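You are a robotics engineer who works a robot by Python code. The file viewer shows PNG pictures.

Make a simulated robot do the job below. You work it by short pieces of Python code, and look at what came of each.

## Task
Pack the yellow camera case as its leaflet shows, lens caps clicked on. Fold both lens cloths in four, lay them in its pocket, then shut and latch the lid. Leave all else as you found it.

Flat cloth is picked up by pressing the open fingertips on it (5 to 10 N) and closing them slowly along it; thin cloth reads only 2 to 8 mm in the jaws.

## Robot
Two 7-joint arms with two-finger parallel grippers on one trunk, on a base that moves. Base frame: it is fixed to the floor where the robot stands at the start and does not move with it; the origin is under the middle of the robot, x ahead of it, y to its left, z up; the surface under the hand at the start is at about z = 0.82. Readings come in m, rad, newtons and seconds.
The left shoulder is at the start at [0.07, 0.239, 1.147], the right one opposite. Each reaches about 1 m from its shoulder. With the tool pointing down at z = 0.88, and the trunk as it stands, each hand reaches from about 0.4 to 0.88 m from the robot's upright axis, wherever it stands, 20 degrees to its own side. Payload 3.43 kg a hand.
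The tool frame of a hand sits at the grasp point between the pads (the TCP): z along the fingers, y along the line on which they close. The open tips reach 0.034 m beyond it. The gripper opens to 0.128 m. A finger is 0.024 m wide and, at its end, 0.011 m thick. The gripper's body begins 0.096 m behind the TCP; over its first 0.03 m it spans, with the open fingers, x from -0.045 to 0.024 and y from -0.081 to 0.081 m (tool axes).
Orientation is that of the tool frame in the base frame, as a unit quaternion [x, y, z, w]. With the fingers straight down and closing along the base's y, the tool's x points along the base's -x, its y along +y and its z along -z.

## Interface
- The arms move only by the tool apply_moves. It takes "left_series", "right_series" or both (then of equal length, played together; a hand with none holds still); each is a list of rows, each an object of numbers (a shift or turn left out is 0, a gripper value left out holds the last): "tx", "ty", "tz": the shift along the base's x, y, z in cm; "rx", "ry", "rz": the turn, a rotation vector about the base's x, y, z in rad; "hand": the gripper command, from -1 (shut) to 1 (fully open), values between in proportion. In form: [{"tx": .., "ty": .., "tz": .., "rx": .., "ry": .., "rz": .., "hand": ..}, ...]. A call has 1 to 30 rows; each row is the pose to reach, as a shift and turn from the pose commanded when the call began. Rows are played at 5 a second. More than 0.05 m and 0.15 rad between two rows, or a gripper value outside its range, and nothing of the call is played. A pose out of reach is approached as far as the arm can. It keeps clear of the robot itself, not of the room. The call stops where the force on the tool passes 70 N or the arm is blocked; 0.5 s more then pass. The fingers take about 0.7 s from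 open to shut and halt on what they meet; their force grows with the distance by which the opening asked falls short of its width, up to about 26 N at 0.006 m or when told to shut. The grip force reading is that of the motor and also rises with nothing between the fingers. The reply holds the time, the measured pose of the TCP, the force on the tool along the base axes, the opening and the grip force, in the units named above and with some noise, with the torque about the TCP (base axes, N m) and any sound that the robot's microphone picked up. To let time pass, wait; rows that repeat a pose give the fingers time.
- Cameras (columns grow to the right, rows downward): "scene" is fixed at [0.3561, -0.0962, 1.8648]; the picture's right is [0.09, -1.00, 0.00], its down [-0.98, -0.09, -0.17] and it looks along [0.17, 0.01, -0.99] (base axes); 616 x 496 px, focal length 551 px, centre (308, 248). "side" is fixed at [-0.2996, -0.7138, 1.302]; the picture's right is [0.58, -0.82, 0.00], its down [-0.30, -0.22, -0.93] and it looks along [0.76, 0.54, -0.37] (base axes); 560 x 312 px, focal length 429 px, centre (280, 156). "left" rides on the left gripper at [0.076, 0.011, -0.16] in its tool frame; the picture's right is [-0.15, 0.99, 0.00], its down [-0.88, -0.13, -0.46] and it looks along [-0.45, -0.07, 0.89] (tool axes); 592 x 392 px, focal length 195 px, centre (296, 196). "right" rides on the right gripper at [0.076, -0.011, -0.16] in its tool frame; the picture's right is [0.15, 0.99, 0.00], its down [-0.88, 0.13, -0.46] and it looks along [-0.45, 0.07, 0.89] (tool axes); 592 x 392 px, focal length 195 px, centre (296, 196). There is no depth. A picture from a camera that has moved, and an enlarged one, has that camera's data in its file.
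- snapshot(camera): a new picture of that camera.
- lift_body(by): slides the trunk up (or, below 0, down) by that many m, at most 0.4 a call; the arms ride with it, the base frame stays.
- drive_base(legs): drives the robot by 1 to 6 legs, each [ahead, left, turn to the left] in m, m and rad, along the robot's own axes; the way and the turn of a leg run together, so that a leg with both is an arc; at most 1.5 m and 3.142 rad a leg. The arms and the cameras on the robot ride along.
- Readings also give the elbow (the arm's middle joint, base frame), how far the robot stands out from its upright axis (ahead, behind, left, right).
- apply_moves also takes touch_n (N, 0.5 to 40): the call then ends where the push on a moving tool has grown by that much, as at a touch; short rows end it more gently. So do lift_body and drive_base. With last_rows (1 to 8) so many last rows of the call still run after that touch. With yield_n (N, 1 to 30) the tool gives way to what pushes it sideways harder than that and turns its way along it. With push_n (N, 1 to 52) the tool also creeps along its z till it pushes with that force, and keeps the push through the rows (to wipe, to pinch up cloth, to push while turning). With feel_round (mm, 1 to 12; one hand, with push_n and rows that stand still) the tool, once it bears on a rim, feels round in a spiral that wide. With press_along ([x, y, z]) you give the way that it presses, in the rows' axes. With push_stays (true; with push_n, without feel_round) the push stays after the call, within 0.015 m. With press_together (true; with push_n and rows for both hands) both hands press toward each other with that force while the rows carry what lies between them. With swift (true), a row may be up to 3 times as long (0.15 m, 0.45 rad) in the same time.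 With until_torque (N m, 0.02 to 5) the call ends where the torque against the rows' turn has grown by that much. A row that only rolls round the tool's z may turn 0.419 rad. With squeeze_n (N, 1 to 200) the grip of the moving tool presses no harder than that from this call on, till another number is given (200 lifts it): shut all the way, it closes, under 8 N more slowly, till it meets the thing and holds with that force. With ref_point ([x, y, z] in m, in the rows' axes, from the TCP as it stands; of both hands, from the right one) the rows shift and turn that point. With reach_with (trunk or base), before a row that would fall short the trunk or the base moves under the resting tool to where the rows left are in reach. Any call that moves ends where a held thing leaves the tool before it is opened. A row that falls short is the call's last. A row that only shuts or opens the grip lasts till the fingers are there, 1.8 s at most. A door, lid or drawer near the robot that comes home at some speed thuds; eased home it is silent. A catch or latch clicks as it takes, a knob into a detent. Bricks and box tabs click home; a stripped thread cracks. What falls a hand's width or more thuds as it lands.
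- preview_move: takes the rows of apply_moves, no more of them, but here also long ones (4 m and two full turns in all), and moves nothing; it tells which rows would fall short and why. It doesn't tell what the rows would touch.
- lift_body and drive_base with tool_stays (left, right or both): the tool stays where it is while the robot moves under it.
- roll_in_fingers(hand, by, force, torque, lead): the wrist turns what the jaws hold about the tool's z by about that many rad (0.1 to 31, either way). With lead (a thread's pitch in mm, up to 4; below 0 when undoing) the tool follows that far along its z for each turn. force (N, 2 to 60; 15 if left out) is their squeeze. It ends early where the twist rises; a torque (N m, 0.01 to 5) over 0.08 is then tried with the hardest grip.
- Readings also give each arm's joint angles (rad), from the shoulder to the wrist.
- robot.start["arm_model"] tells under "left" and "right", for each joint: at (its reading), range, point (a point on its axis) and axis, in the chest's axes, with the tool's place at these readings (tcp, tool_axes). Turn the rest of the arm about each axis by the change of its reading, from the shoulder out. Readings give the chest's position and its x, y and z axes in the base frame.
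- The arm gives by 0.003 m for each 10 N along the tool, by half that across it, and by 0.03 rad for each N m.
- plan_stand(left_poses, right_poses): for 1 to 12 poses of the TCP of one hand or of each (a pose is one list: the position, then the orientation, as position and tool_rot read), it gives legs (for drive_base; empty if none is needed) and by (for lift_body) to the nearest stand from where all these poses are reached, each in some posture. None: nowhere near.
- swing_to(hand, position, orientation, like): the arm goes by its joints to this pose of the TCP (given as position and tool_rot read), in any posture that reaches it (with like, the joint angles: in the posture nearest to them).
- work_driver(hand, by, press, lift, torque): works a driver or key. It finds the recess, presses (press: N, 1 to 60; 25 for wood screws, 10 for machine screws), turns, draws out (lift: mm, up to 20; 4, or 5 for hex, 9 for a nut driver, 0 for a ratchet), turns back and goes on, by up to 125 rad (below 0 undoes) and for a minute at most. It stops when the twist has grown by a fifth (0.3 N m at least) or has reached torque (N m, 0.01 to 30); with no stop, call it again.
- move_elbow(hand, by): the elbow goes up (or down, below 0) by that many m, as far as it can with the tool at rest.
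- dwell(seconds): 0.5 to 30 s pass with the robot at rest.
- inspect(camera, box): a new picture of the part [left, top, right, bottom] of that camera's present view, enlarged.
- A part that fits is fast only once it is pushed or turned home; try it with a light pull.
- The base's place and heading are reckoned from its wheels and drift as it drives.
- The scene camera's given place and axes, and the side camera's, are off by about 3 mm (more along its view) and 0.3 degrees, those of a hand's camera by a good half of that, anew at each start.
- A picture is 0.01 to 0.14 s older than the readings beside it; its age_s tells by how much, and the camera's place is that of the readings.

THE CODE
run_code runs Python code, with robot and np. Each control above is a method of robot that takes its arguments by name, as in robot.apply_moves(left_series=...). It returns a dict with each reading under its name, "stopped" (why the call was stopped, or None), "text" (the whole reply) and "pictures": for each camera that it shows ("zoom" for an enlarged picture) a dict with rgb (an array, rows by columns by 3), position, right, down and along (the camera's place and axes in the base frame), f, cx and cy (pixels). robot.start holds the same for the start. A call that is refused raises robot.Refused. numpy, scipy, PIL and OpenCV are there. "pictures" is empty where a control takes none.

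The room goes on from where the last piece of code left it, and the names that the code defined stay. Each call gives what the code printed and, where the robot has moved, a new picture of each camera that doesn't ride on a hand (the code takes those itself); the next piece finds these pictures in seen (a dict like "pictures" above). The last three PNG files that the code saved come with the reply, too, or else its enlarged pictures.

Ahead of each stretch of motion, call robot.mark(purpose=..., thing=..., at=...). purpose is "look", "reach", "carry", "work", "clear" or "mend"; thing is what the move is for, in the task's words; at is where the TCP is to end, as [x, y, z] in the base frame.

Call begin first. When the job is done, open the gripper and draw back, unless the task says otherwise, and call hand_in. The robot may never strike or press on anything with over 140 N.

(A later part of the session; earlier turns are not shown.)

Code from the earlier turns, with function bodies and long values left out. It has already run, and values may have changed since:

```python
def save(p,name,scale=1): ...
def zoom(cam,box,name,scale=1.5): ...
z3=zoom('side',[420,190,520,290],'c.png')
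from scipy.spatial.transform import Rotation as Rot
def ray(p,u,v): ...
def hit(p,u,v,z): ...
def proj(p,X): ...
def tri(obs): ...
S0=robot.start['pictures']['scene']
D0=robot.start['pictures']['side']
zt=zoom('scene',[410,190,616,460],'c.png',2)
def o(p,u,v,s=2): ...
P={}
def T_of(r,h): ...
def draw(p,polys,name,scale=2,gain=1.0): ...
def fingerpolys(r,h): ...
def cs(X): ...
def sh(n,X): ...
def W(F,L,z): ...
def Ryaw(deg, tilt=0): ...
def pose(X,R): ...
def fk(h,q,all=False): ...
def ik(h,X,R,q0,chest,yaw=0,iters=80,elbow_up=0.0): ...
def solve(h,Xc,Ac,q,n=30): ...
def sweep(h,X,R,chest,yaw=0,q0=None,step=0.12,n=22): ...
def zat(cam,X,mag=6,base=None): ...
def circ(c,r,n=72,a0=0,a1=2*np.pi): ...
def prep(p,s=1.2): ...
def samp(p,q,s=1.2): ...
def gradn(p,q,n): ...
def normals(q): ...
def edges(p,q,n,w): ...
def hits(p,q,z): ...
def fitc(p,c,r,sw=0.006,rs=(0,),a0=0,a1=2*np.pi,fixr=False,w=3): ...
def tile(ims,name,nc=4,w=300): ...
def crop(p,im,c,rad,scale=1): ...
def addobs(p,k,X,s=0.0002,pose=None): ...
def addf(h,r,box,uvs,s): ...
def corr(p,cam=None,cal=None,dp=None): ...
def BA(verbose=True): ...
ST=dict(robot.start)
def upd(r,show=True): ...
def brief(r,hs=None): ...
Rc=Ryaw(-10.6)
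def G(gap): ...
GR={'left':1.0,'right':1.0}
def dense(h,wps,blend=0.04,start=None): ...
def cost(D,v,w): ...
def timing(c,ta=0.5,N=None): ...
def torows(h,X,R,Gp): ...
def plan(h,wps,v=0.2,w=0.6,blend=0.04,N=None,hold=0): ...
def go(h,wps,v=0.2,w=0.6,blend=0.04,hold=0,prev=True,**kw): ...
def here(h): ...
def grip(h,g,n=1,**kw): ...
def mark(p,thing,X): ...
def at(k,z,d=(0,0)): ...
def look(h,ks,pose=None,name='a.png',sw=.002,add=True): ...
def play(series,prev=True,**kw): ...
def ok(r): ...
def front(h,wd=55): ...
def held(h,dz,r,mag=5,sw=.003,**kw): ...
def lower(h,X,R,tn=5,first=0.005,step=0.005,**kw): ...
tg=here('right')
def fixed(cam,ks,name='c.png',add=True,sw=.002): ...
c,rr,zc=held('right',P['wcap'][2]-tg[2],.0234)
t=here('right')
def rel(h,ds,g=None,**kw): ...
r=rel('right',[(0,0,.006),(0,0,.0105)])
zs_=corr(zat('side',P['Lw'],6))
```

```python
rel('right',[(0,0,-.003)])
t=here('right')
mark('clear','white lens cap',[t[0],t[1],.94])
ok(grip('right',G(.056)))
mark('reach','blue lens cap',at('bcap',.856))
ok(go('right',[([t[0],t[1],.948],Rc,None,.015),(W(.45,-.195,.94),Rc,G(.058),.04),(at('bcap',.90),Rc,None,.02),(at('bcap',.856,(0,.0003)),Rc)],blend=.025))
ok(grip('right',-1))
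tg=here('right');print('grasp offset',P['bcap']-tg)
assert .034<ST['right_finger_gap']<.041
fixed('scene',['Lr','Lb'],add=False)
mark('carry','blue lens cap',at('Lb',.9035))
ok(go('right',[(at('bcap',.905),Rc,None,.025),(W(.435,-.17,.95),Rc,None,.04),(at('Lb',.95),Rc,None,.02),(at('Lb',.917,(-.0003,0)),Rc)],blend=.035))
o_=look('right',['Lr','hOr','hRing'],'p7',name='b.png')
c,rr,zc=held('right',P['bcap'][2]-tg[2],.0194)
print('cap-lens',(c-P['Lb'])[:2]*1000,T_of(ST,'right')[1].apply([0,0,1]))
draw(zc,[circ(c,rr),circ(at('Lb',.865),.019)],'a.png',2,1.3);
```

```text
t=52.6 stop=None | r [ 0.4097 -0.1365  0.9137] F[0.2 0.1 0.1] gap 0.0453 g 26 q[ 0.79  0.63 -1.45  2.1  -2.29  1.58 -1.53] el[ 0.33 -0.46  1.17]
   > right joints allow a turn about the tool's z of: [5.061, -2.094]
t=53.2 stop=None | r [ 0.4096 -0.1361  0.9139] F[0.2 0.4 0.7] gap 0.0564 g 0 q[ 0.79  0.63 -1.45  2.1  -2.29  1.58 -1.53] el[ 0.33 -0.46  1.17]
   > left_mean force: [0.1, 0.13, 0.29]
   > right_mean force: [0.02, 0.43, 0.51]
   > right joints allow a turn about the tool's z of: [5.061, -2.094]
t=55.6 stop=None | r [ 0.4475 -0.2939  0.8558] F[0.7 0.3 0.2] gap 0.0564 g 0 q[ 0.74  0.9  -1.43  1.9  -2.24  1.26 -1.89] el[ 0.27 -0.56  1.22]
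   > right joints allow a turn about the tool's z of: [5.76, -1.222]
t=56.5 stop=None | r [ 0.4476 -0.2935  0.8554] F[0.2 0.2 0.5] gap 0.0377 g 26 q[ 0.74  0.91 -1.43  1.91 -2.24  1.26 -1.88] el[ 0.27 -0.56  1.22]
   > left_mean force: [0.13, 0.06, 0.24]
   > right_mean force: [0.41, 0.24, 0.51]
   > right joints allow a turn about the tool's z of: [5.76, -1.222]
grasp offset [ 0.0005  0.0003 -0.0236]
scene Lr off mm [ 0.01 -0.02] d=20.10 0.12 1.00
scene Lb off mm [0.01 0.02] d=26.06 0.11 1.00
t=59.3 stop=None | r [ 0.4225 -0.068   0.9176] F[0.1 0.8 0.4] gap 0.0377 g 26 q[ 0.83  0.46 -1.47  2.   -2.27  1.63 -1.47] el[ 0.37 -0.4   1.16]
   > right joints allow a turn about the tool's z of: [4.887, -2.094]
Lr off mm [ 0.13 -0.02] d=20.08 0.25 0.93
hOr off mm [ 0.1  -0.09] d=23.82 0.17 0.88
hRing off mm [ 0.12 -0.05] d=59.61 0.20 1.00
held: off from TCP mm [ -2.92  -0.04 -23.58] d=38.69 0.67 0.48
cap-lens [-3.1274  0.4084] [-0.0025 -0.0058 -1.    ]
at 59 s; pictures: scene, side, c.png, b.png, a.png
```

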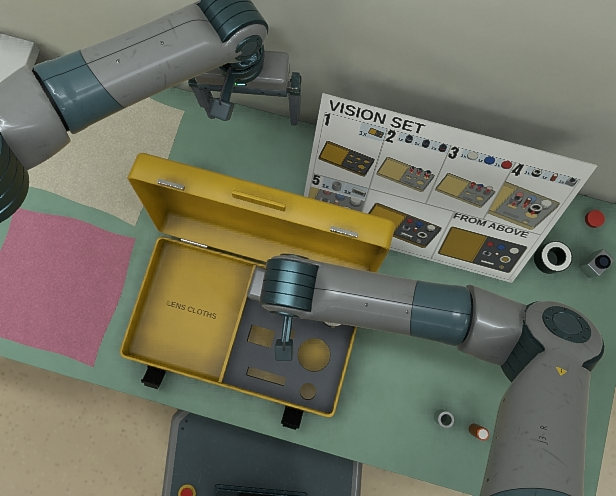

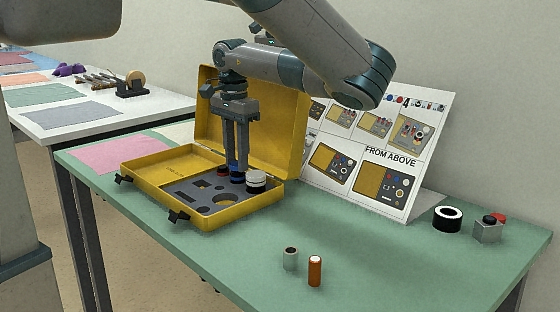

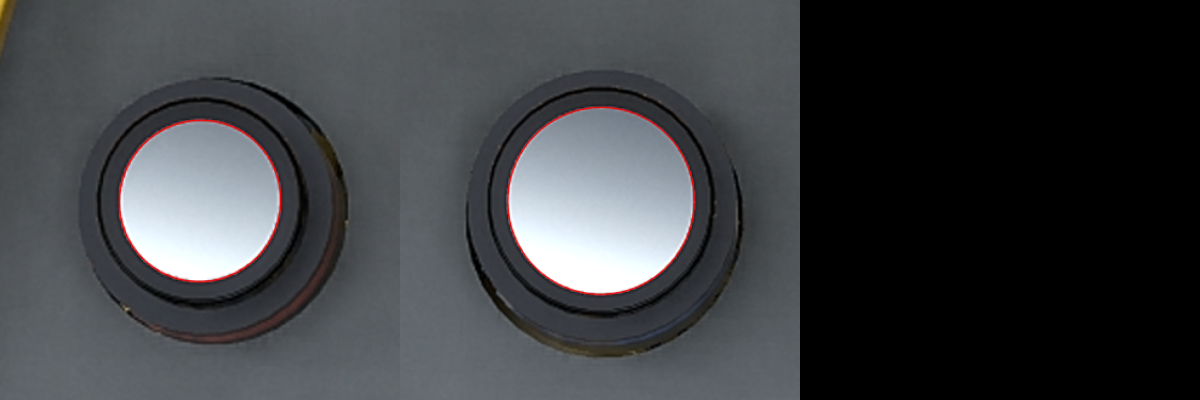

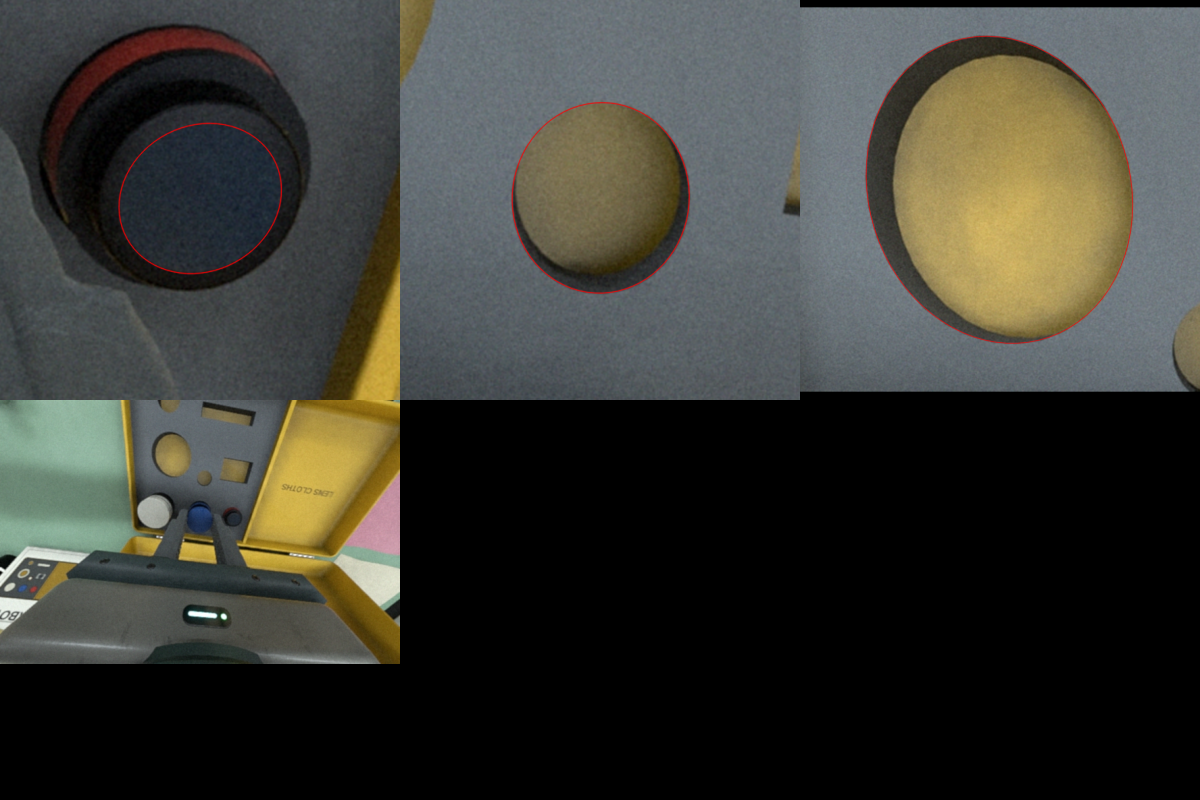

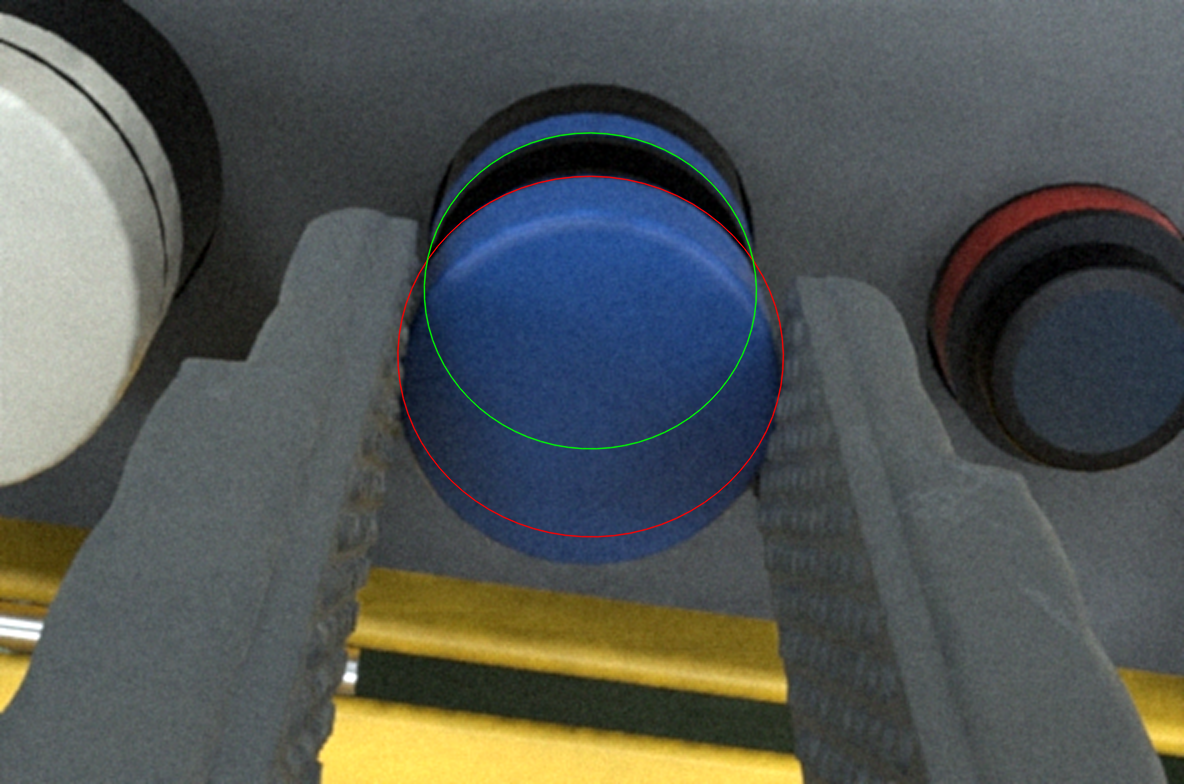

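```python
def back(h,wd=55):
    f=front(h,wd);return dict(a0=f['a0']+np.pi,a1=f['a1']+np.pi)
c,rr,zc=held('right',P['bcap'][2]-tg[2],.0193,sw=.0015,fixr=True,**back('right',65))
c2,rr,zc=held('right',.82-tg[2],.0195,sw=.0015,fixr=True,**front('right',55))
d=((c+c2)/2-P['Lb'])[:2]-[.0001,0];print('cap-lens',(c-P['Lb'])[:2]*1000,(c2-P['Lb'])[:2]*1000)
assert np.linalg.norm(d)<.0012
t=here('right')
mark('work','blue lens cap',at('Lb',.9035))
r=lower('right',[t[0]-d[0],t[1]-d[1],.896],Rc,tn=24,first=.003,step=.003)
assert 'snap' in r['text'] and not r['stopped']
r=rel('right',[(0,0,.006),(0,0,.0105)])
zs_=corr(zat('side',P['Lb'],6));draw(zs_,[circ(at('Lb',.857),.019)],'c.png',2,1.5);
```

```text
held: off from TCP mm [  0.4   -0.29 -23.58] d=38.60 0.29 1.00
held: off from TCP mm [  0.48  -0.37 -35.4 ] d=39.00 0.23 0.99
cap-lens [0.1899 0.1635] [0.2761 0.0774]
t=61.2 stop=None | r [ 0.4225 -0.0677  0.9034] F[-1.7 -2.1 17.1] gap 0.0377 g 26 q[ 0.81  0.46 -1.48  1.97 -2.3   1.6  -1.48] el[ 0.36 -0.4   1.15]
   > right joints allow a turn about the tool's z of: [5.061, -2.094]
   > heard: snap
t=62.1 stop=None | r [ 0.4225 -0.0682  0.9063] F[ 0.8  0.6 -0.3] gap 0.0377 g 26 q[ 0.82  0.46 -1.48  1.99 -2.29  1.6  -1.47] el[ 0.36 -0.4   1.16]
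   > right joints allow a turn about the tool's z of: [5.061, -2.094]
at 62 s; pictures: scene, side, c.png
```

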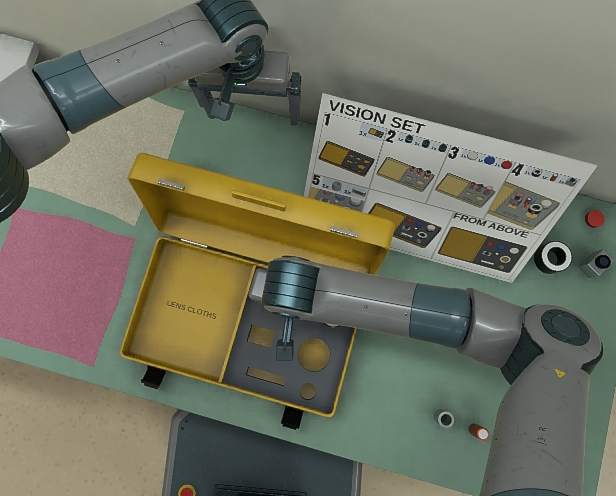

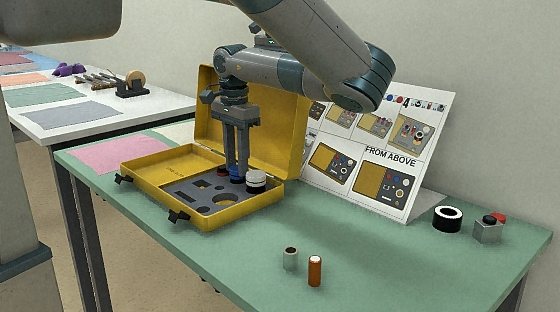

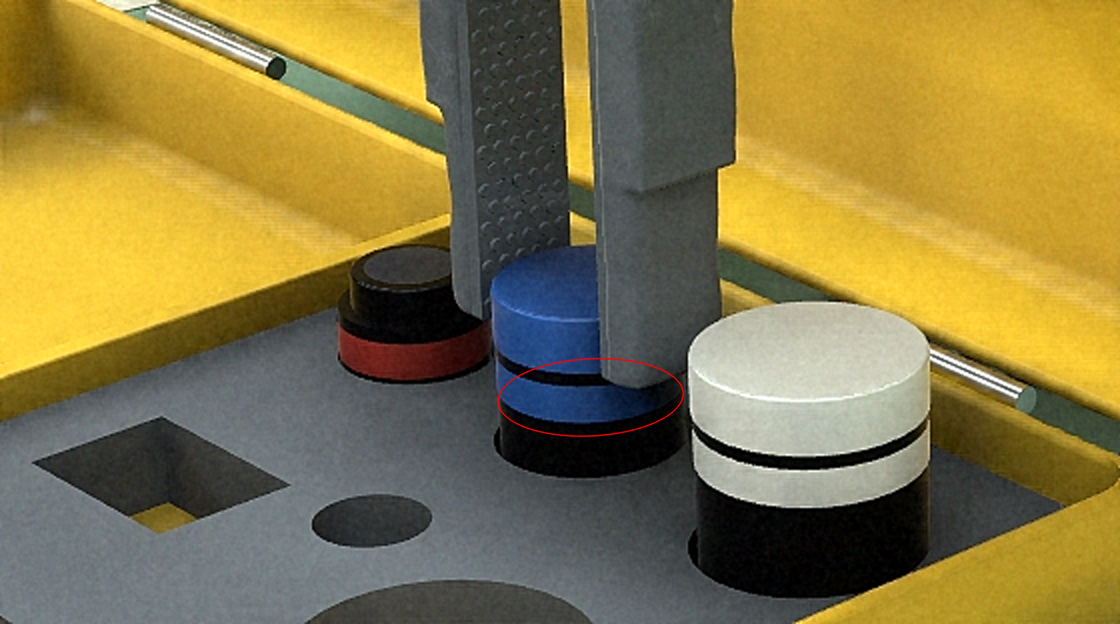

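```python
rel('right',[(0,0,-.003)])
t=here('right')
mark('clear','blue lens cap',[t[0],t[1],.94])
ok(grip('right',G(.047)))
Rr=Ryaw(-27,6);ax=Rr.apply([0,0,1]);print(ax)
Xg=at('rcap',.826)-ax*0.0305;print(Xg)
wps=[([t[0],t[1],.95],Rc,None,.015),(W(.45,-.40,.955),Ryaw(-18,2),G(.05),.12),(W(.68,-.50,.945),Rr,G(.054),.05),(Xg+[0,0,.03],Rr)]
go('right',wps,prev='only')
go('right',wps+[(Xg,Rr)],prev='only')
mark('reach','red lens cap',Xg)
ok(go('right',wps))
o_=look('right',['rcap','ring','camlens'],'p8',name='b.png')
fixed('scene',['Lr'],add=False);
```

```text
t=62.7 stop=None | r [ 0.4225 -0.0677  0.9036] F[-0.3  0.2 -0.1] gap 0.0377 g 26 q[ 0.81  0.46 -1.48  1.98 -2.3   1.6  -1.48] el[ 0.36 -0.4   1.15]
   > right joints allow a turn about the tool's z of: [5.061, -2.094]
t=63.3 stop=None | r [ 0.4225 -0.0682  0.9037] F[-0.1  0.6  0.6] gap 0.0467 g 0 q[ 0.81  0.46 -1.48  1.98 -2.3   1.6  -1.48] el[ 0.36 -0.4   1.15]
   > left_mean force: [0.06, -0.12, 0.59]
   > right_mean force: [-0.22, 0.36, 0.55]
   > right joints allow a turn about the tool's z of: [5.061, -2.094]
[ 0.0931 -0.0475 -0.9945]
[ 0.6335 -0.624   0.8563]
22 rows: every row is in reach
23 rows: every row is in reach
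t=68.8 stop=None | r [ 0.6341 -0.6243  0.8852] F[-0.1  0.1  0.3] gap 0.0529 g 0 q[ 0.93  0.92 -1.27  0.89 -1.77  1.06 -2.71] el[ 0.3  -0.56  1.26]
   > right joints allow a turn about the tool's z of: [5.76, -0.175]
rcap off mm [1.5  0.71] d=32.59 0.40 0.99
ring off mm [1.31 0.69] d=54.17 0.16 0.92
camlens off mm [1.26 0.58] d=16.06 0.18 1.00
scene Lr off mm [ 0.01 -0.01] d=20.09 0.11 1.00
at 69 s; pictures: scene, side, b.png, c.png
```

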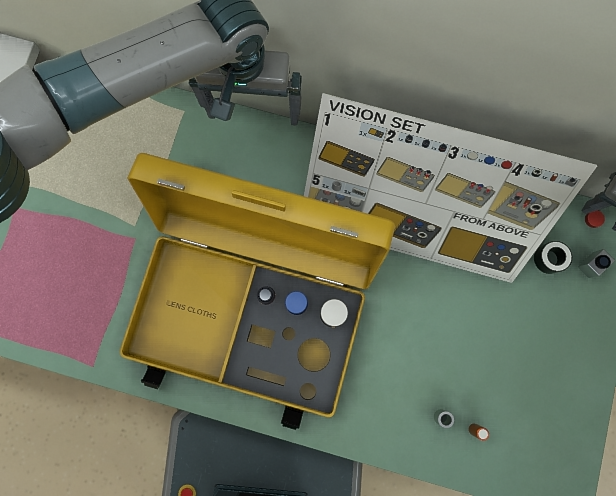

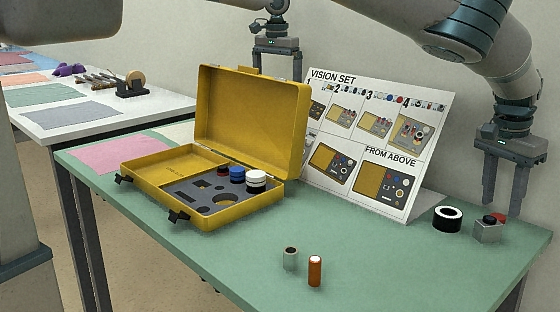

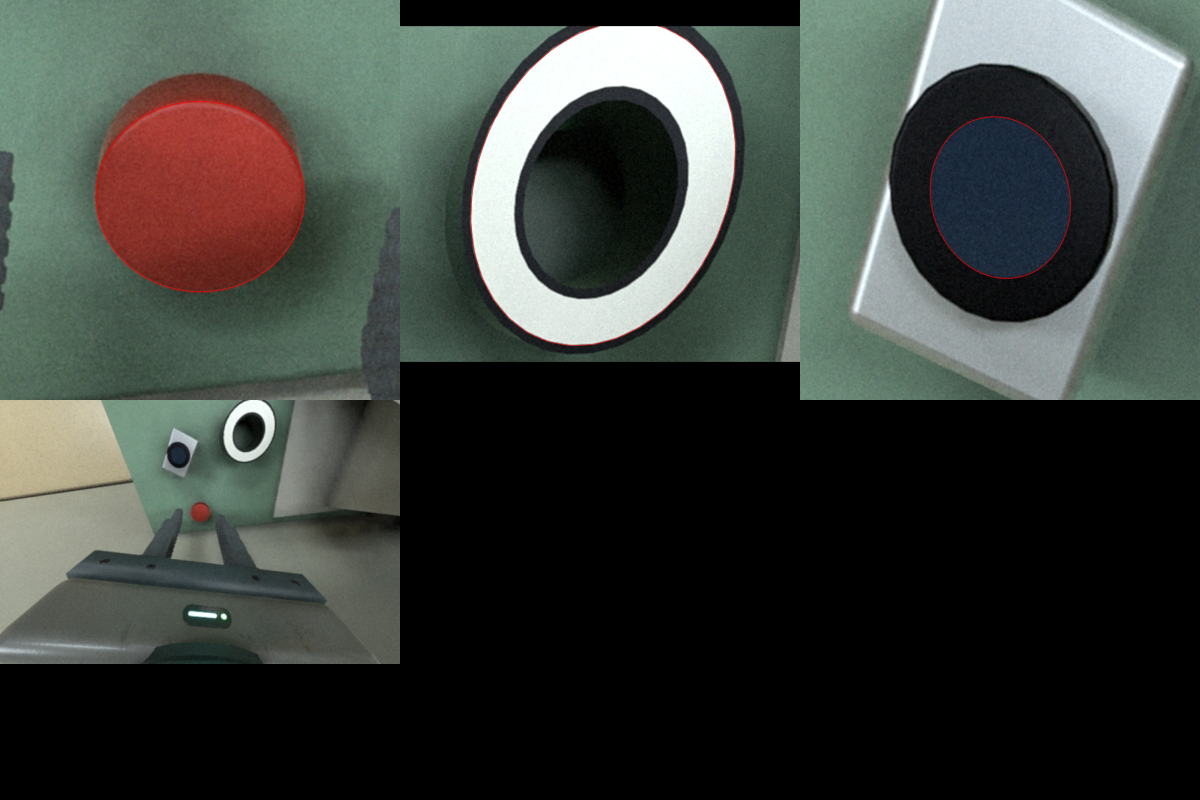

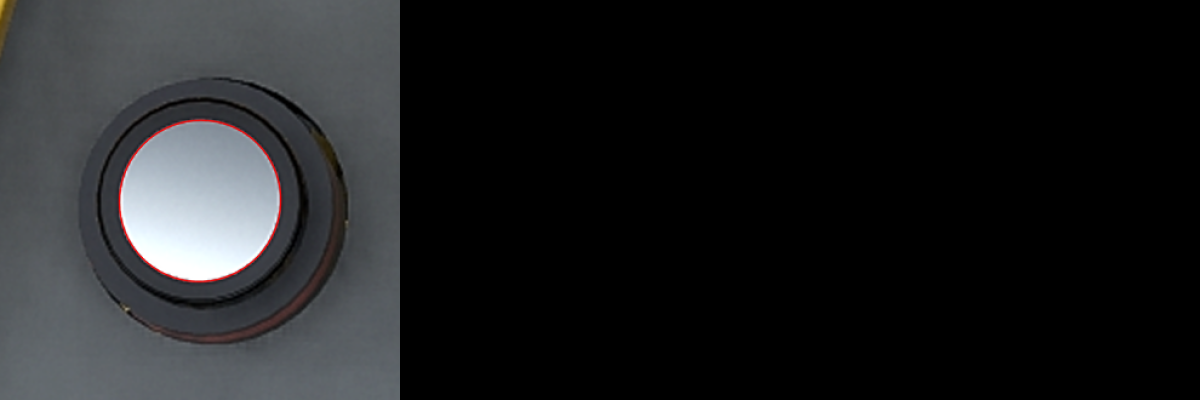

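```python
loc=o_['rcap'][0].copy();dloc={k:v[0]-P[k] for k,v in o_.items()}
Xg2=Xg+(loc-P['rcap'])
ok(go('right',[(Xg2+[0,0,.0004],Rr)],v=.08))
ok(grip('right',-1))
assert .028<ST['right_finger_gap']<.035
tg,Rg=T_of(ST,'right');cap_t=Rg.inv().apply(loc-tg);print(cap_t)
Rp=Rot.from_euler('z',27-10.6,degrees=True)*Rg
def tcp_for(X,R,pt): return np.array(X)-R.apply(pt)
Xs=tcp_for(at('Lr',.872),Rp,cap_t);print(Xs)
mark('carry','red lens cap',Xs)
ok(go('right',[(tg+[-.005,0,.09],Rg,None,.04),(W(.44,-.41,.955),Rot.from_euler('z',8,degrees=True)*Rg,None,.12),(Xs+[0,0,.06],Rp,None,.02),(Xs+[0,0,.014],Rp)],blend=.035))
o_=look('right',['hOr','hRing'],'p9',name='b.png')
def held2(h,pt,r,mag=5,sw=.0015,**kw):
    t,R=T_of(ST,h);X=t+R.apply(pt);b=robot.snapshot(camera=h)['pictures'][h];b['cam']=h
    zc=corr(zat(h,X,mag,corr(b)));c,rr,e,f=fitc(zc,X,r,sw=sw,**kw)
    print('held: off from expected mm',np.round((c-X)*1000,2),'d=%.2f'%(rr*2000),'%.2f %.2f'%(e,f));return c,rr,zc
c,rr,zc=held2('right',cap_t,.0163,fixr=True,**back('right',65))
c2,rr,zc=held2('right',cap_t+Rg.inv().apply([0,0,-.0118]),.0165,fixr=True,**front('right',55))
print('cap-lens',(c-P['Lr'])*1000,(c2-P['Lr'])*1000,'cap up',(T_of(ST,'right')[1]*Rg.inv()).apply([0,0,1]))
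draw(zc,[circ(c,.0163),circ(c2,.0165),circ(at('Lr',.857),.016)],'a.png',2,1.3);
```

```text
t=70.1 stop=None | r [ 0.6349 -0.6229  0.8574] F[-0.6 -0.1  0. ] gap 0.0529 g 0 q[ 0.9   0.87 -1.27  0.8  -1.77  1.02 -2.74] el[ 0.31 -0.55  1.25]
   > right joints allow a turn about the tool's z of: [5.76, -0.175]
t=70.6 stop=None | r [ 0.6352 -0.6223  0.857 ] F[-0.6  0.  -0.2] gap 0.0320 g 26 q[ 0.9   0.87 -1.27  0.8  -1.77  1.02 -2.74] el[ 0.31 -0.55  1.25]
   > left_mean force: [0.03, 0.25, 0.24]
   > right_mean force: [-0.68, -0.24, -0.16]
   > right joints allow a turn about the tool's z of: [5.76, -0.175]
[-0.0008 -0.0009  0.0255]
[ 0.4294 -0.0086  0.8973]
t=76.9 stop=None | r [ 0.4284 -0.0087  0.9119] F[-0.1  0.3  0.3] gap 0.0320 g 26 q[ 0.86  0.31 -1.56  1.95 -2.4   1.65 -1.35] el[ 0.39 -0.34  1.15]
   > right joints allow a turn about the tool's z of: [4.887, -2.269]
hOr off mm [-0.14 -0.03] d=23.74 0.15 0.98
hRing off mm [-0.15  0.1 ] d=59.58 0.16 0.93
held: off from expected mm [0.11 0.79 0.  ] d=32.60 0.29 1.00
held: off from expected mm [0.01 0.84 0.  ] d=33.00 0.25 1.00
cap-lens [-0.7552  0.5767 18.2027] [-0.7778  0.5632  6.4031] cap up [-0.0069  0.0054  1.    ]
at 77 s; pictures: scene, side, b.png, a.png
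```

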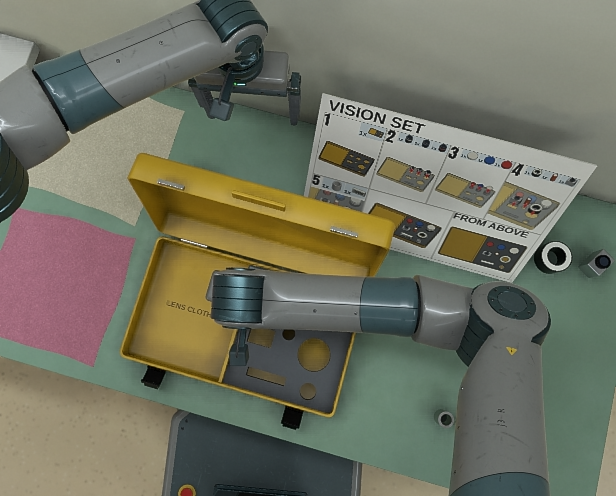

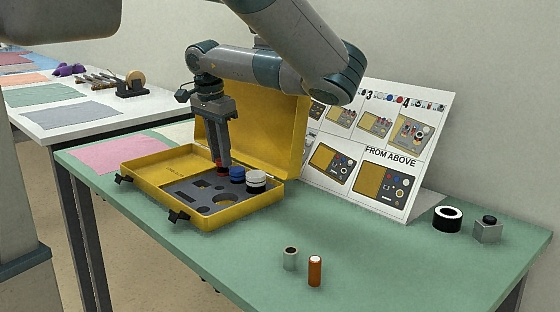

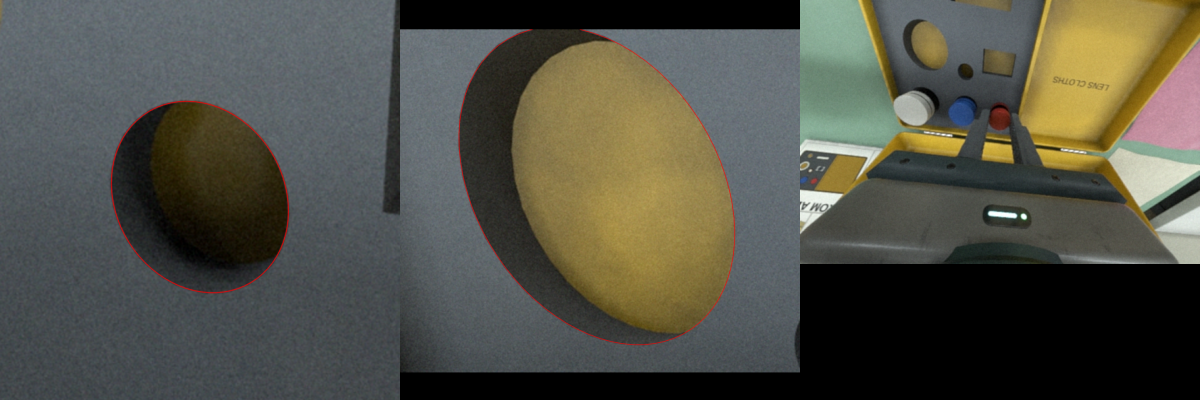

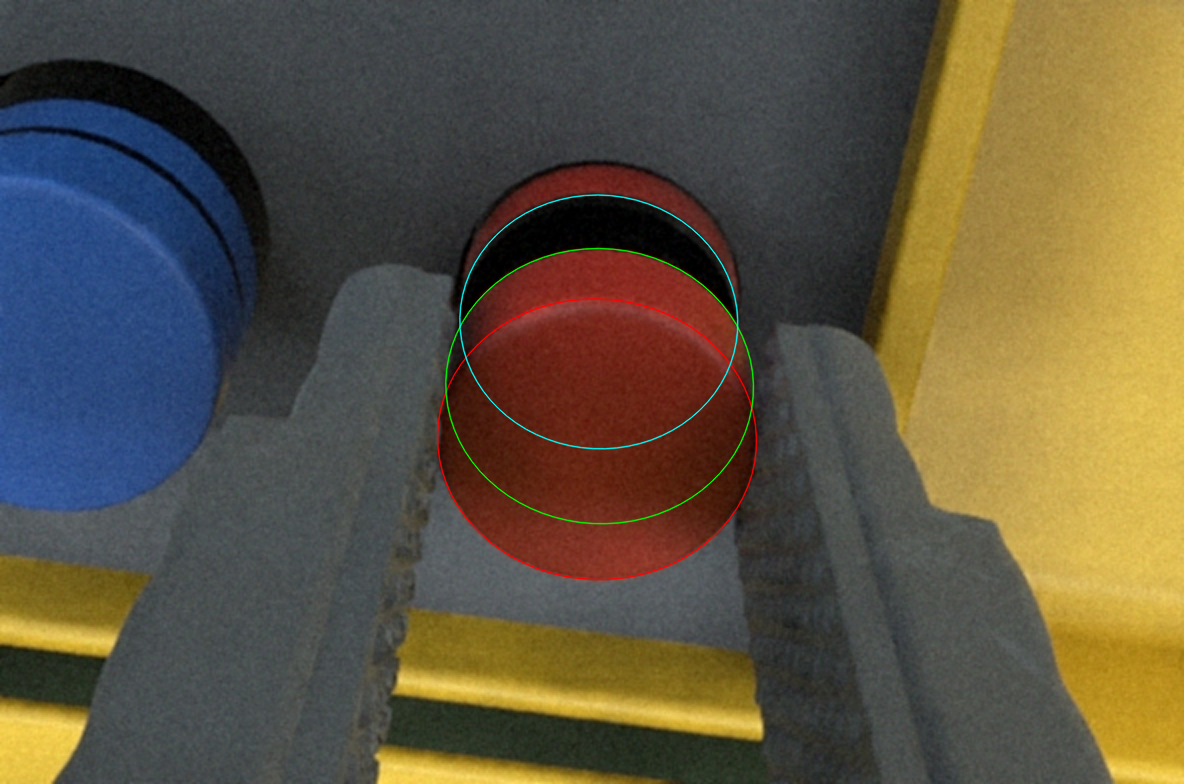

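```python
t=here('right')
mark('work','red lens cap',Xs)
r=lower('right',[t[0]+.0008,t[1]-.0006,Xs[2]-.0075],Rp,tn=24,first=.003,step=.003)
assert 'snap' in r['text'] and not r['stopped']
r=rel('right',[(0,0,.006),(0,0,.0105)])
zs_=corr(zat('side',P['Lr'],6));draw(zs_,[circ(at('Lr',.849),.016)],'c.png',2,1.5);
```

```text
t=78.8 stop=None | r [ 0.4295 -0.0097  0.8969] F[-0.8 -0.7 17.1] gap 0.0320 g 25 q[ 0.84  0.32 -1.57  1.91 -2.4   1.61 -1.37] el[ 0.38 -0.34  1.15]
   > right joints allow a turn about the tool's z of: [4.887, -2.269]
   > heard: snap
t=79.7 stop=None | r [ 0.4295 -0.01    0.8999] F[-0.4  0.6  0. ] gap 0.0320 g 26 q[ 0.85  0.32 -1.57  1.92 -2.4   1.61 -1.36] el[ 0.38 -0.34  1.15]
   > right joints allow a turn about the tool's z of: [4.887, -2.269]
at 80 s; pictures: scene, side, c.png
```

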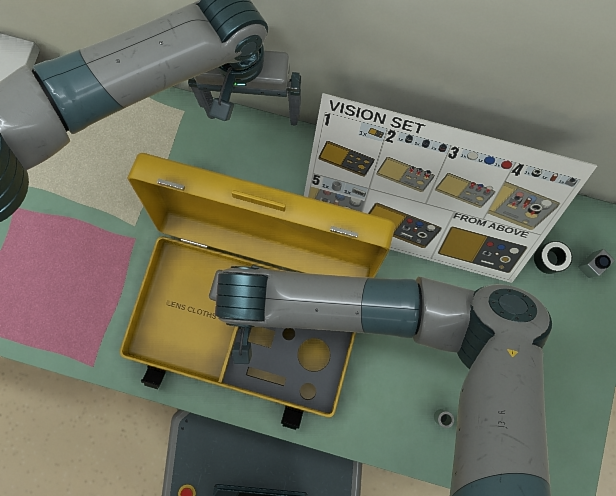

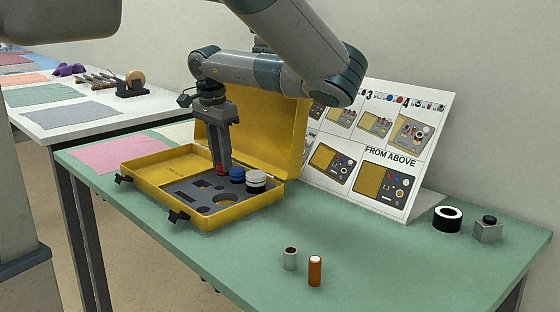

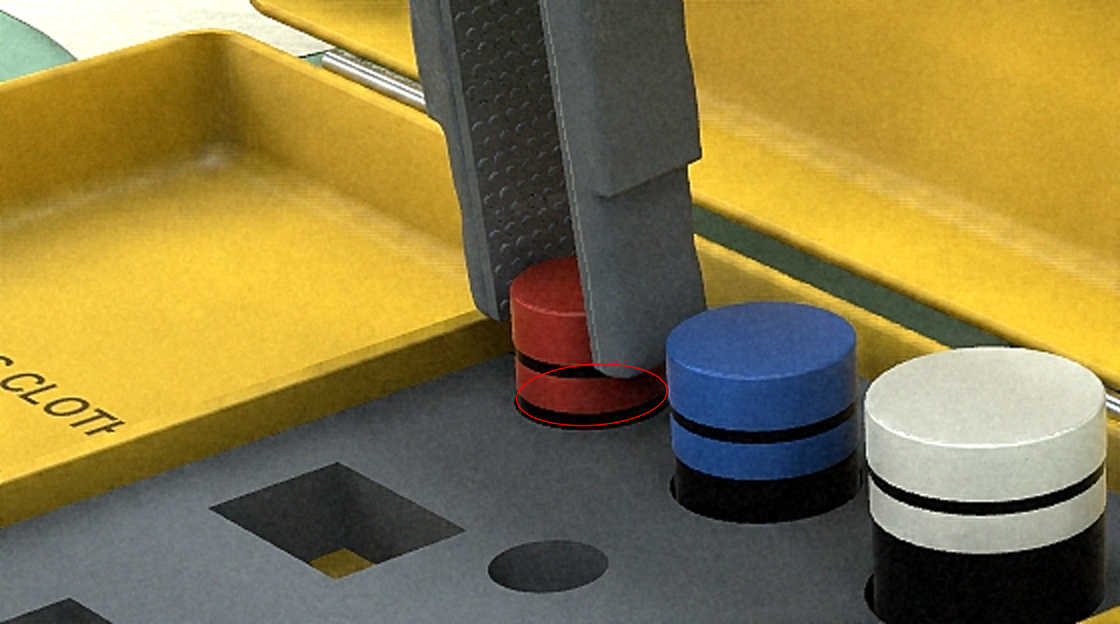

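```python
ztc=corr(zt,'scene');z3c=corr(z3,'side')
X,e=tri([o(ztc,850,340),o(z3c,119,162,1.5)]);sh('leaflet front right',X);print(e)
X,e=tri([(corr(S0,'scene'),597,166),(corr(D0,'side'),455,93)]);sh('leaflet top right',X);print(e)
rel('right',[(0,0,-.003)])
t=here('right')
mark('clear','red lens cap',[t[0],t[1],.94])
ok(grip('right',G(.040)))
Rr=Ryaw(-6,8);ax=Rr.apply([0,0,1])
Xg=at('ring',.849,dloc['ring'][:2]*.7)-ax*0.029;print(Xg,cs(Xg))
wps=[([t[0],t[1],.955],None,None,.015),(W(.44,-.38,.955),Rr,G(.064),.10),(W(.56,-.432,.935),Rr,G(.068),.04),(Xg+W(-.012,0,.028),Rr)]
go('right',wps+[(Xg,Rr)],prev='only')
mark('reach','ring light',Xg)
ok(go('right',wps))
o_=look('right',['ring','camlens'],'p10',name='b.png')
zs_=corr(zat('side',here('right')+[0,0,.04],2.5));draw(zs_,[],'c.png',2,1.2);
```

```text
leaflet front right [ 0.4997 -0.4704  0.8244] case axes [ 0.577  -0.3714  0.8244]
[0.2, 0.2]
leaflet top right [ 0.6466 -0.4965  1.0848] case axes [ 0.7263 -0.3703  1.0848]
[0.7, 0.7]
t=80.2 stop=None | r [ 0.4294 -0.0102  0.8973] F[-0.5  0.4 -0.1] gap 0.0320 g 26 q[ 0.84  0.32 -1.57  1.92 -2.4   1.61 -1.37] el[ 0.38 -0.34  1.15]
   > right joints allow a turn about the tool's z of: [4.887, -2.269]
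t=81.1 stop=None | r [ 0.4294 -0.0095  0.8973] F[-0.5  0.   0.9] gap 0.0400 g 0 q[ 0.84  0.32 -1.57  1.91 -2.4   1.61 -1.37] el[ 0.38 -0.34  1.15]
   > left_mean force: [0.16, 0.18, 0.05]
   > right_mean force: [-0.4, 0.2, 0.45]
   > right joints allow a turn about the tool's z of: [4.887, -2.269]
[ 0.5485 -0.54    0.8777] [ 0.6378 -0.431   0.8777]
21 rows: every row is in reach
t=86.4 stop=None | r [ 0.537  -0.538   0.9053] F[-0.3  0.5  0.6] gap 0.0669 g 0 q[ 0.94  1.19 -1.5   1.56 -1.91  0.94 -2.56] el[ 0.22 -0.62  1.32]
   > right joints allow a turn about the tool's z of: [5.585, -0.349]
ring off mm [0.95 0.45] d=54.35 0.20 1.00
camlens off mm [0.81 0.44] d=16.13 0.16 1.00
at 86 s; pictures: scene, side, b.png, c.png
```

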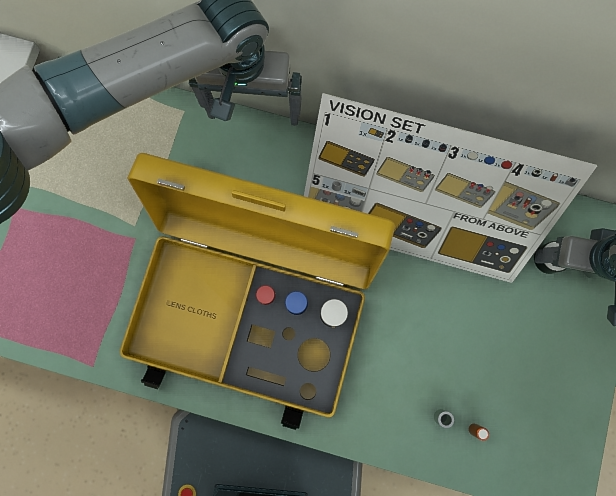

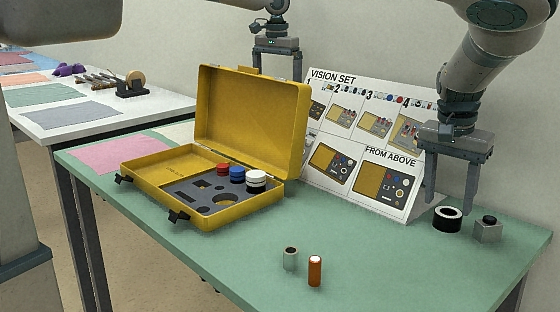

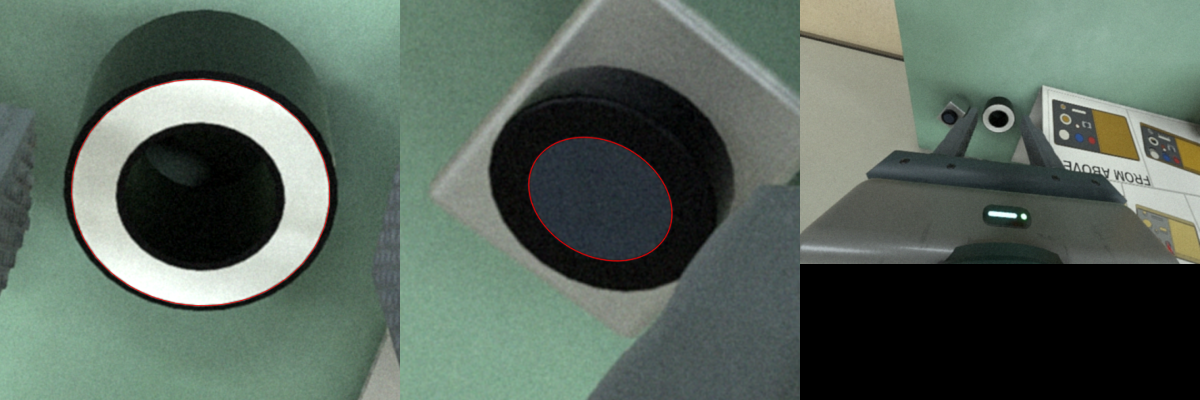

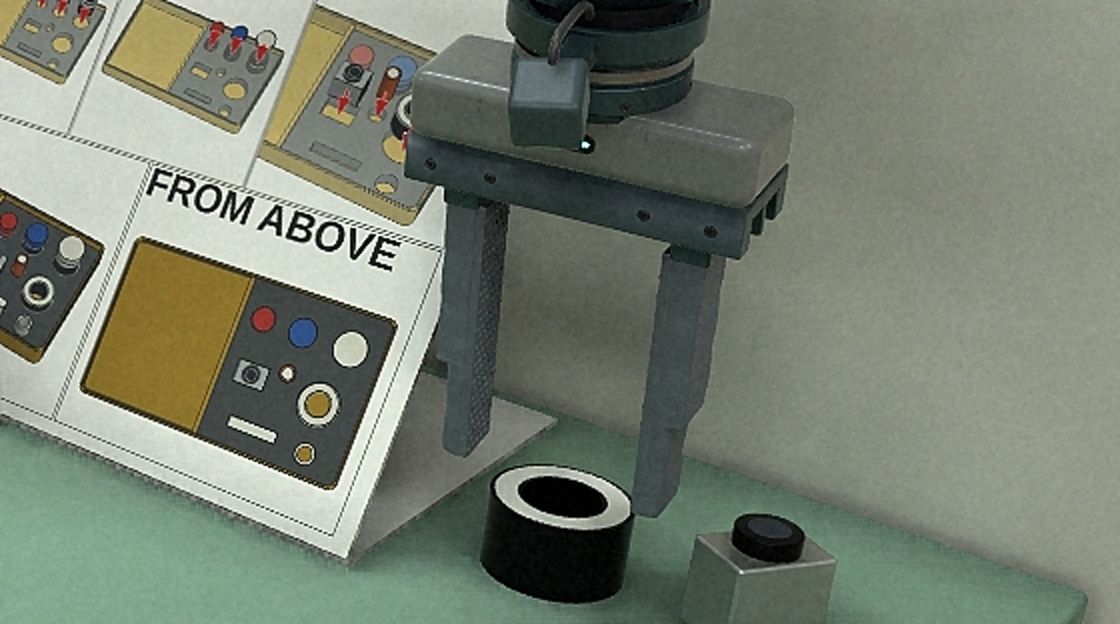

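```python
loc=o_['ring'][0].copy();camloc=o_['camlens'][0].copy()
Xg=np.array([loc[0],loc[1],.849])-ax*.029
ok(go('right',[(Xg+[0,0,.014],Rr,None,.008),(Xg,Rr)],v=.08))
ok(grip('right',-1))
assert .053<ST['right_finger_gap']<.060
tg,Rg=T_of(ST,'right');pt=Rg.inv().apply(loc-tg);pt[1]=0;print(pt)
Rp=Rot.from_euler('z',6-10.6,degrees=True)*Rg
Xs=tcp_for(at('hRing',.8623),Rp,pt);print(Xs)
mark('carry','ring light',Xs)
ok(go('right',[(tg+W(-.012,0,.055),Rg,None,.03),(W(.50,-.42,.945),Rg,None,.08),(W(.345,-.17,.945),Rp,None,.08),(Xs+[0,0,.058],Rp,None,.02),(Xs+[0,0,.026],Rp)],blend=.035))
o_=look('right',['hTube','hOr'],'p11',name='b.png')
c,rr,zc=held2('right',pt,.0272,mag=4)
up=(T_of(ST,'right')[1]*Rg.inv()).apply([0,0,1])
print('ring-hole',(c-P['hRing'])*1000,'up',up)
draw(zc,[circ(c,rr),circ(c-up*.0343,.029),circ(P['hRing'],.03)],'a.png',2,1.3);
```

```text
t=87.7 stop=None | r [ 0.5485 -0.5403  0.8777] F[-0.6  0.1  0.6] gap 0.0669 g 0 q[ 0.91  1.13 -1.5   1.46 -1.9   0.9  -2.6 ] el[ 0.24 -0.61  1.3 ]
   > right joints allow a turn about the tool's z of: [5.76, -0.349]
t=89.0 stop=None | r [ 0.5484 -0.5404  0.8776] F[0.  0.1 1.4] gap 0.0552 g 26 q[ 0.91  1.13 -1.5   1.47 -1.91  0.89 -2.59] el[ 0.24 -0.61  1.3 ]
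   > left_mean force: [0.29, 0.21, 0.27]
   > right_mean force: [-0.12, 0.23, 0.94]
   > right joints allow a turn about the tool's z of: [5.76, -0.349]
[-0.0009  0.      0.0237]
[ 0.3292 -0.1067  0.8856]
t=93.2 stop=None | r [ 0.3292 -0.1061  0.913 ] F[ 0.   0.8 -1.4] gap 0.0552 g 27 q[ 0.75  0.55 -1.66  2.3  -2.57  1.7  -1.23] el[ 0.33 -0.44  1.15]
   > right joints allow a turn about the tool's z of: [4.712, -2.443]
hTube off mm [0.09 0.07] d=29.78 0.16 0.98
hOr off mm [-0.   -0.17] d=23.91 0.88 0.87
held: off from expected mm [-0.27 -0.02  0.  ] d=54.41 0.24 1.00
ring-hole [-0.2435  0.719  41.5607] up [-0.0007 -0.0033  1.    ]
at 93 s; pictures: scene, side, b.png, a.png
```

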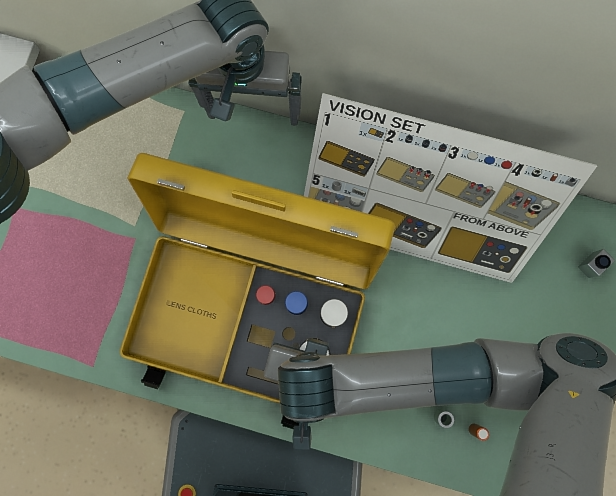

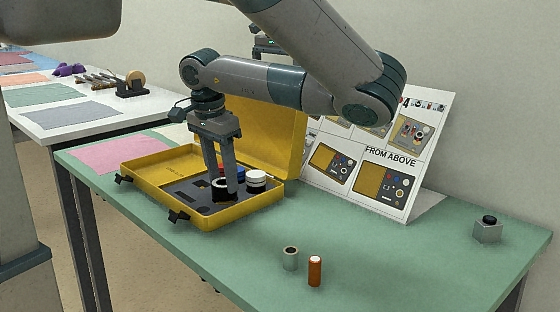

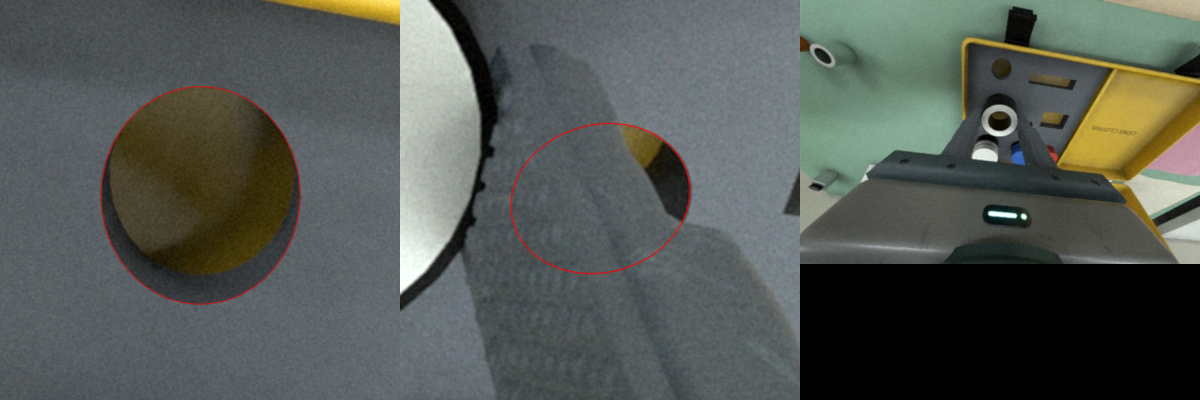

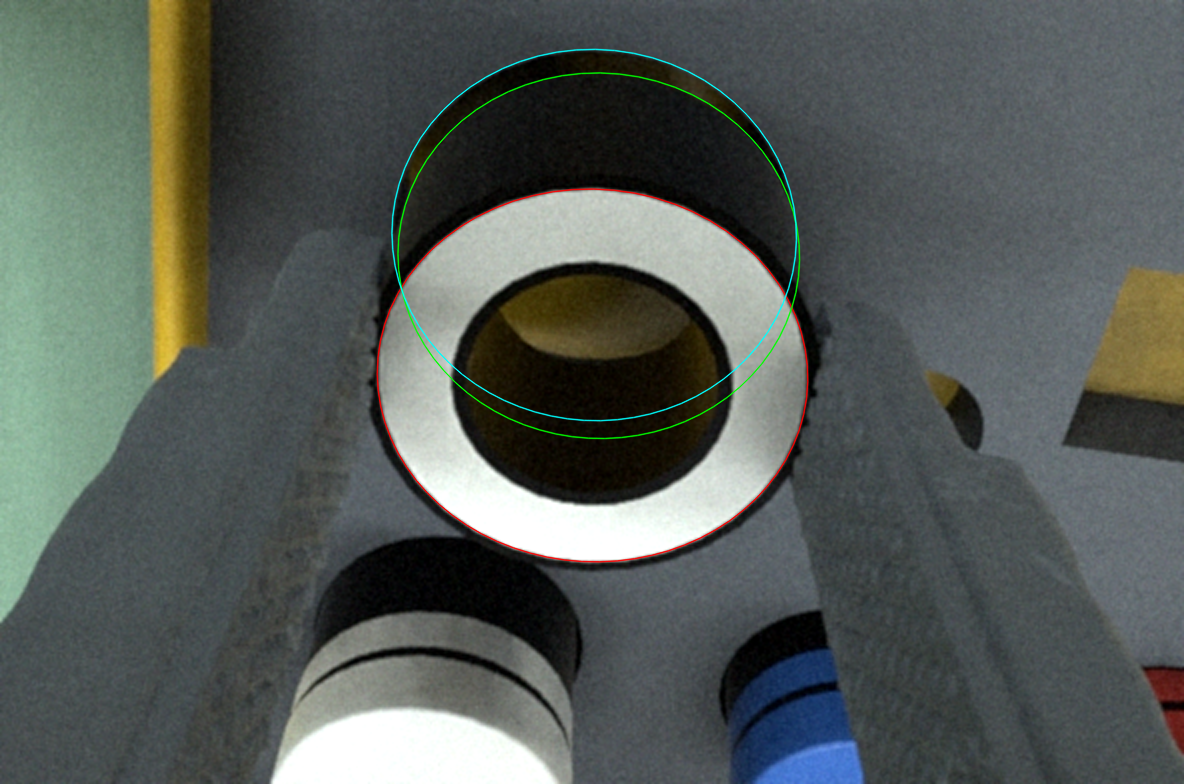

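```python
t=here('right')
r=lower('right',[t[0]+.0003,t[1]-.0006,Xs[2]-.003],Rp,first=.003)
t=here('right');assert abs(t[2]-Xs[2])<.002
mark('clear','ring light',[t[0],t[1],.92])
ok(grip('right',G(.065)))
mark('reach','orange cylinder',at('orange',.891))
ok(go('right',[([t[0],t[1],.925],None,None,.015),(W(.335,-.25,.928),Rc,G(.048),.06),(at('orange',.928),Rc,G(.044),.02),(at('orange',.891),Rc)],blend=.035))
o_=look('right',['orange','tube'],'p12',name='c.png')
ok(grip('right',-1))
assert .017<ST['right_finger_gap']<.024
tg,Rg=T_of(ST,'right');pt=Rg.inv().apply(o_['orange'][0]-tg);pt[1]=0;print(pt)
tubeloc=o_['tube'][0].copy()
Rp=Rg
Xs=tcp_for(at('hOr',.8803),Rp,pt);print(Xs)
mark('carry','orange cylinder',Xs)
ok(go('right',[(tg+[.012,0,.055],Rg,None,.025),(W(.365,-.27,.955),Rg,None,.06),(Xs+[0,0,.058],Rp,None,.015),(Xs+[0,0,.026],Rp)],blend=.035))
o_=look('right',['hTube'],'p13',name='b.png')
c,rr,zc=held2('right',pt,.008,mag=5)
up=(T_of(ST,'right')[1]*Rg.inv()).apply([0,0,1])
print('obj-hole',(c-P['hOr'])*1000,'up',up)
draw(zc,[circ(c,rr),circ(c-up*.0523,.011),circ(P['hOr'],.012)],'a.png',2,1.3);
```

```text
t=95.4 stop=stopped in row 7 (right hand): the force on the tool changed by as much as was asked; the commanded pose now lies on the row's line, as far along as the tool got | r [ 0.3294 -0.1069  0.8856] F[0.2 0.7 0.5] gap 0.0552 g 26 q[ 0.73  0.55 -1.69  2.23 -2.62  1.65 -1.24] el[ 0.32 -0.44  1.14]
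   > right joints allow a turn about the tool's z of: [4.712, -2.443]
   > stopped in row 7 (right hand): the force on the tool changed by as much as was asked; the commanded pose now lies on the row's line, as far along as the tool got
t=96.4 stop=None | r [ 0.3294 -0.1067  0.8858] F[-0.3  0.   0.6] gap 0.0653 g 0 q[ 0.73  0.55 -1.69  2.23 -2.61  1.65 -1.24] el[ 0.32 -0.44  1.14]
   > left_mean force: [0.09, 0.05, 0.57]
   > right_mean force: [-0.1, 0.14, 0.29]
   > right joints allow a turn about the tool's z of: [4.712, -2.443]
t=99.6 stop=None | r [ 0.2256 -0.4107  0.8905] F[-0.2  0.5  0.6] gap 0.0432 g 0 q[ 0.62  1.4  -1.73  2.32 -2.59  0.98 -1.69] el[ 0.13 -0.66  1.34]
   > right joints allow a turn about the tool's z of: [4.712, -1.396]
orange off mm [0.38 0.43] d=16.18 0.17 1.00
tube off mm [0.4  0.33] d=28.11 0.09 0.81
t=100.1 stop=None | r [ 0.2254 -0.4107  0.8905] F[0.1 0.6 0.3] gap 0.0207 g 26 q[ 0.62  1.4  -1.73  2.32 -2.59  0.98 -1.69] el[ 0.13 -0.66  1.34]
   > left_mean force: [0.29, -0.21, 0.39]
   > right_mean force: [0.19, 0.57, 0.61]
   > right joints allow a turn about the tool's z of: [4.712, -1.396]
[0.     0.     0.0182]
[ 0.367  -0.0584  0.8985]
t=103.5 stop=None | r [ 0.3671 -0.0576  0.9245] F[-0.2 -0.2  0.1] gap 0.0207 g 26 q[ 0.86  0.44 -1.61  2.13 -2.3   1.62 -1.28] el[ 0.37 -0.4   1.17]
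   > right joints allow a turn about the tool's z of: [4.712, -2.269]
hTube off mm [-0.13  0.16] d=29.74 0.11 0.78
held: off from expected mm [-0.36  0.03  0.  ] d=16.24 0.16 1.00
obj-hole [-0.223   0.8647 58.1673] up [0. 0. 1.]
at 103 s; pictures: scene, side, c.png, b.png, a.png
```

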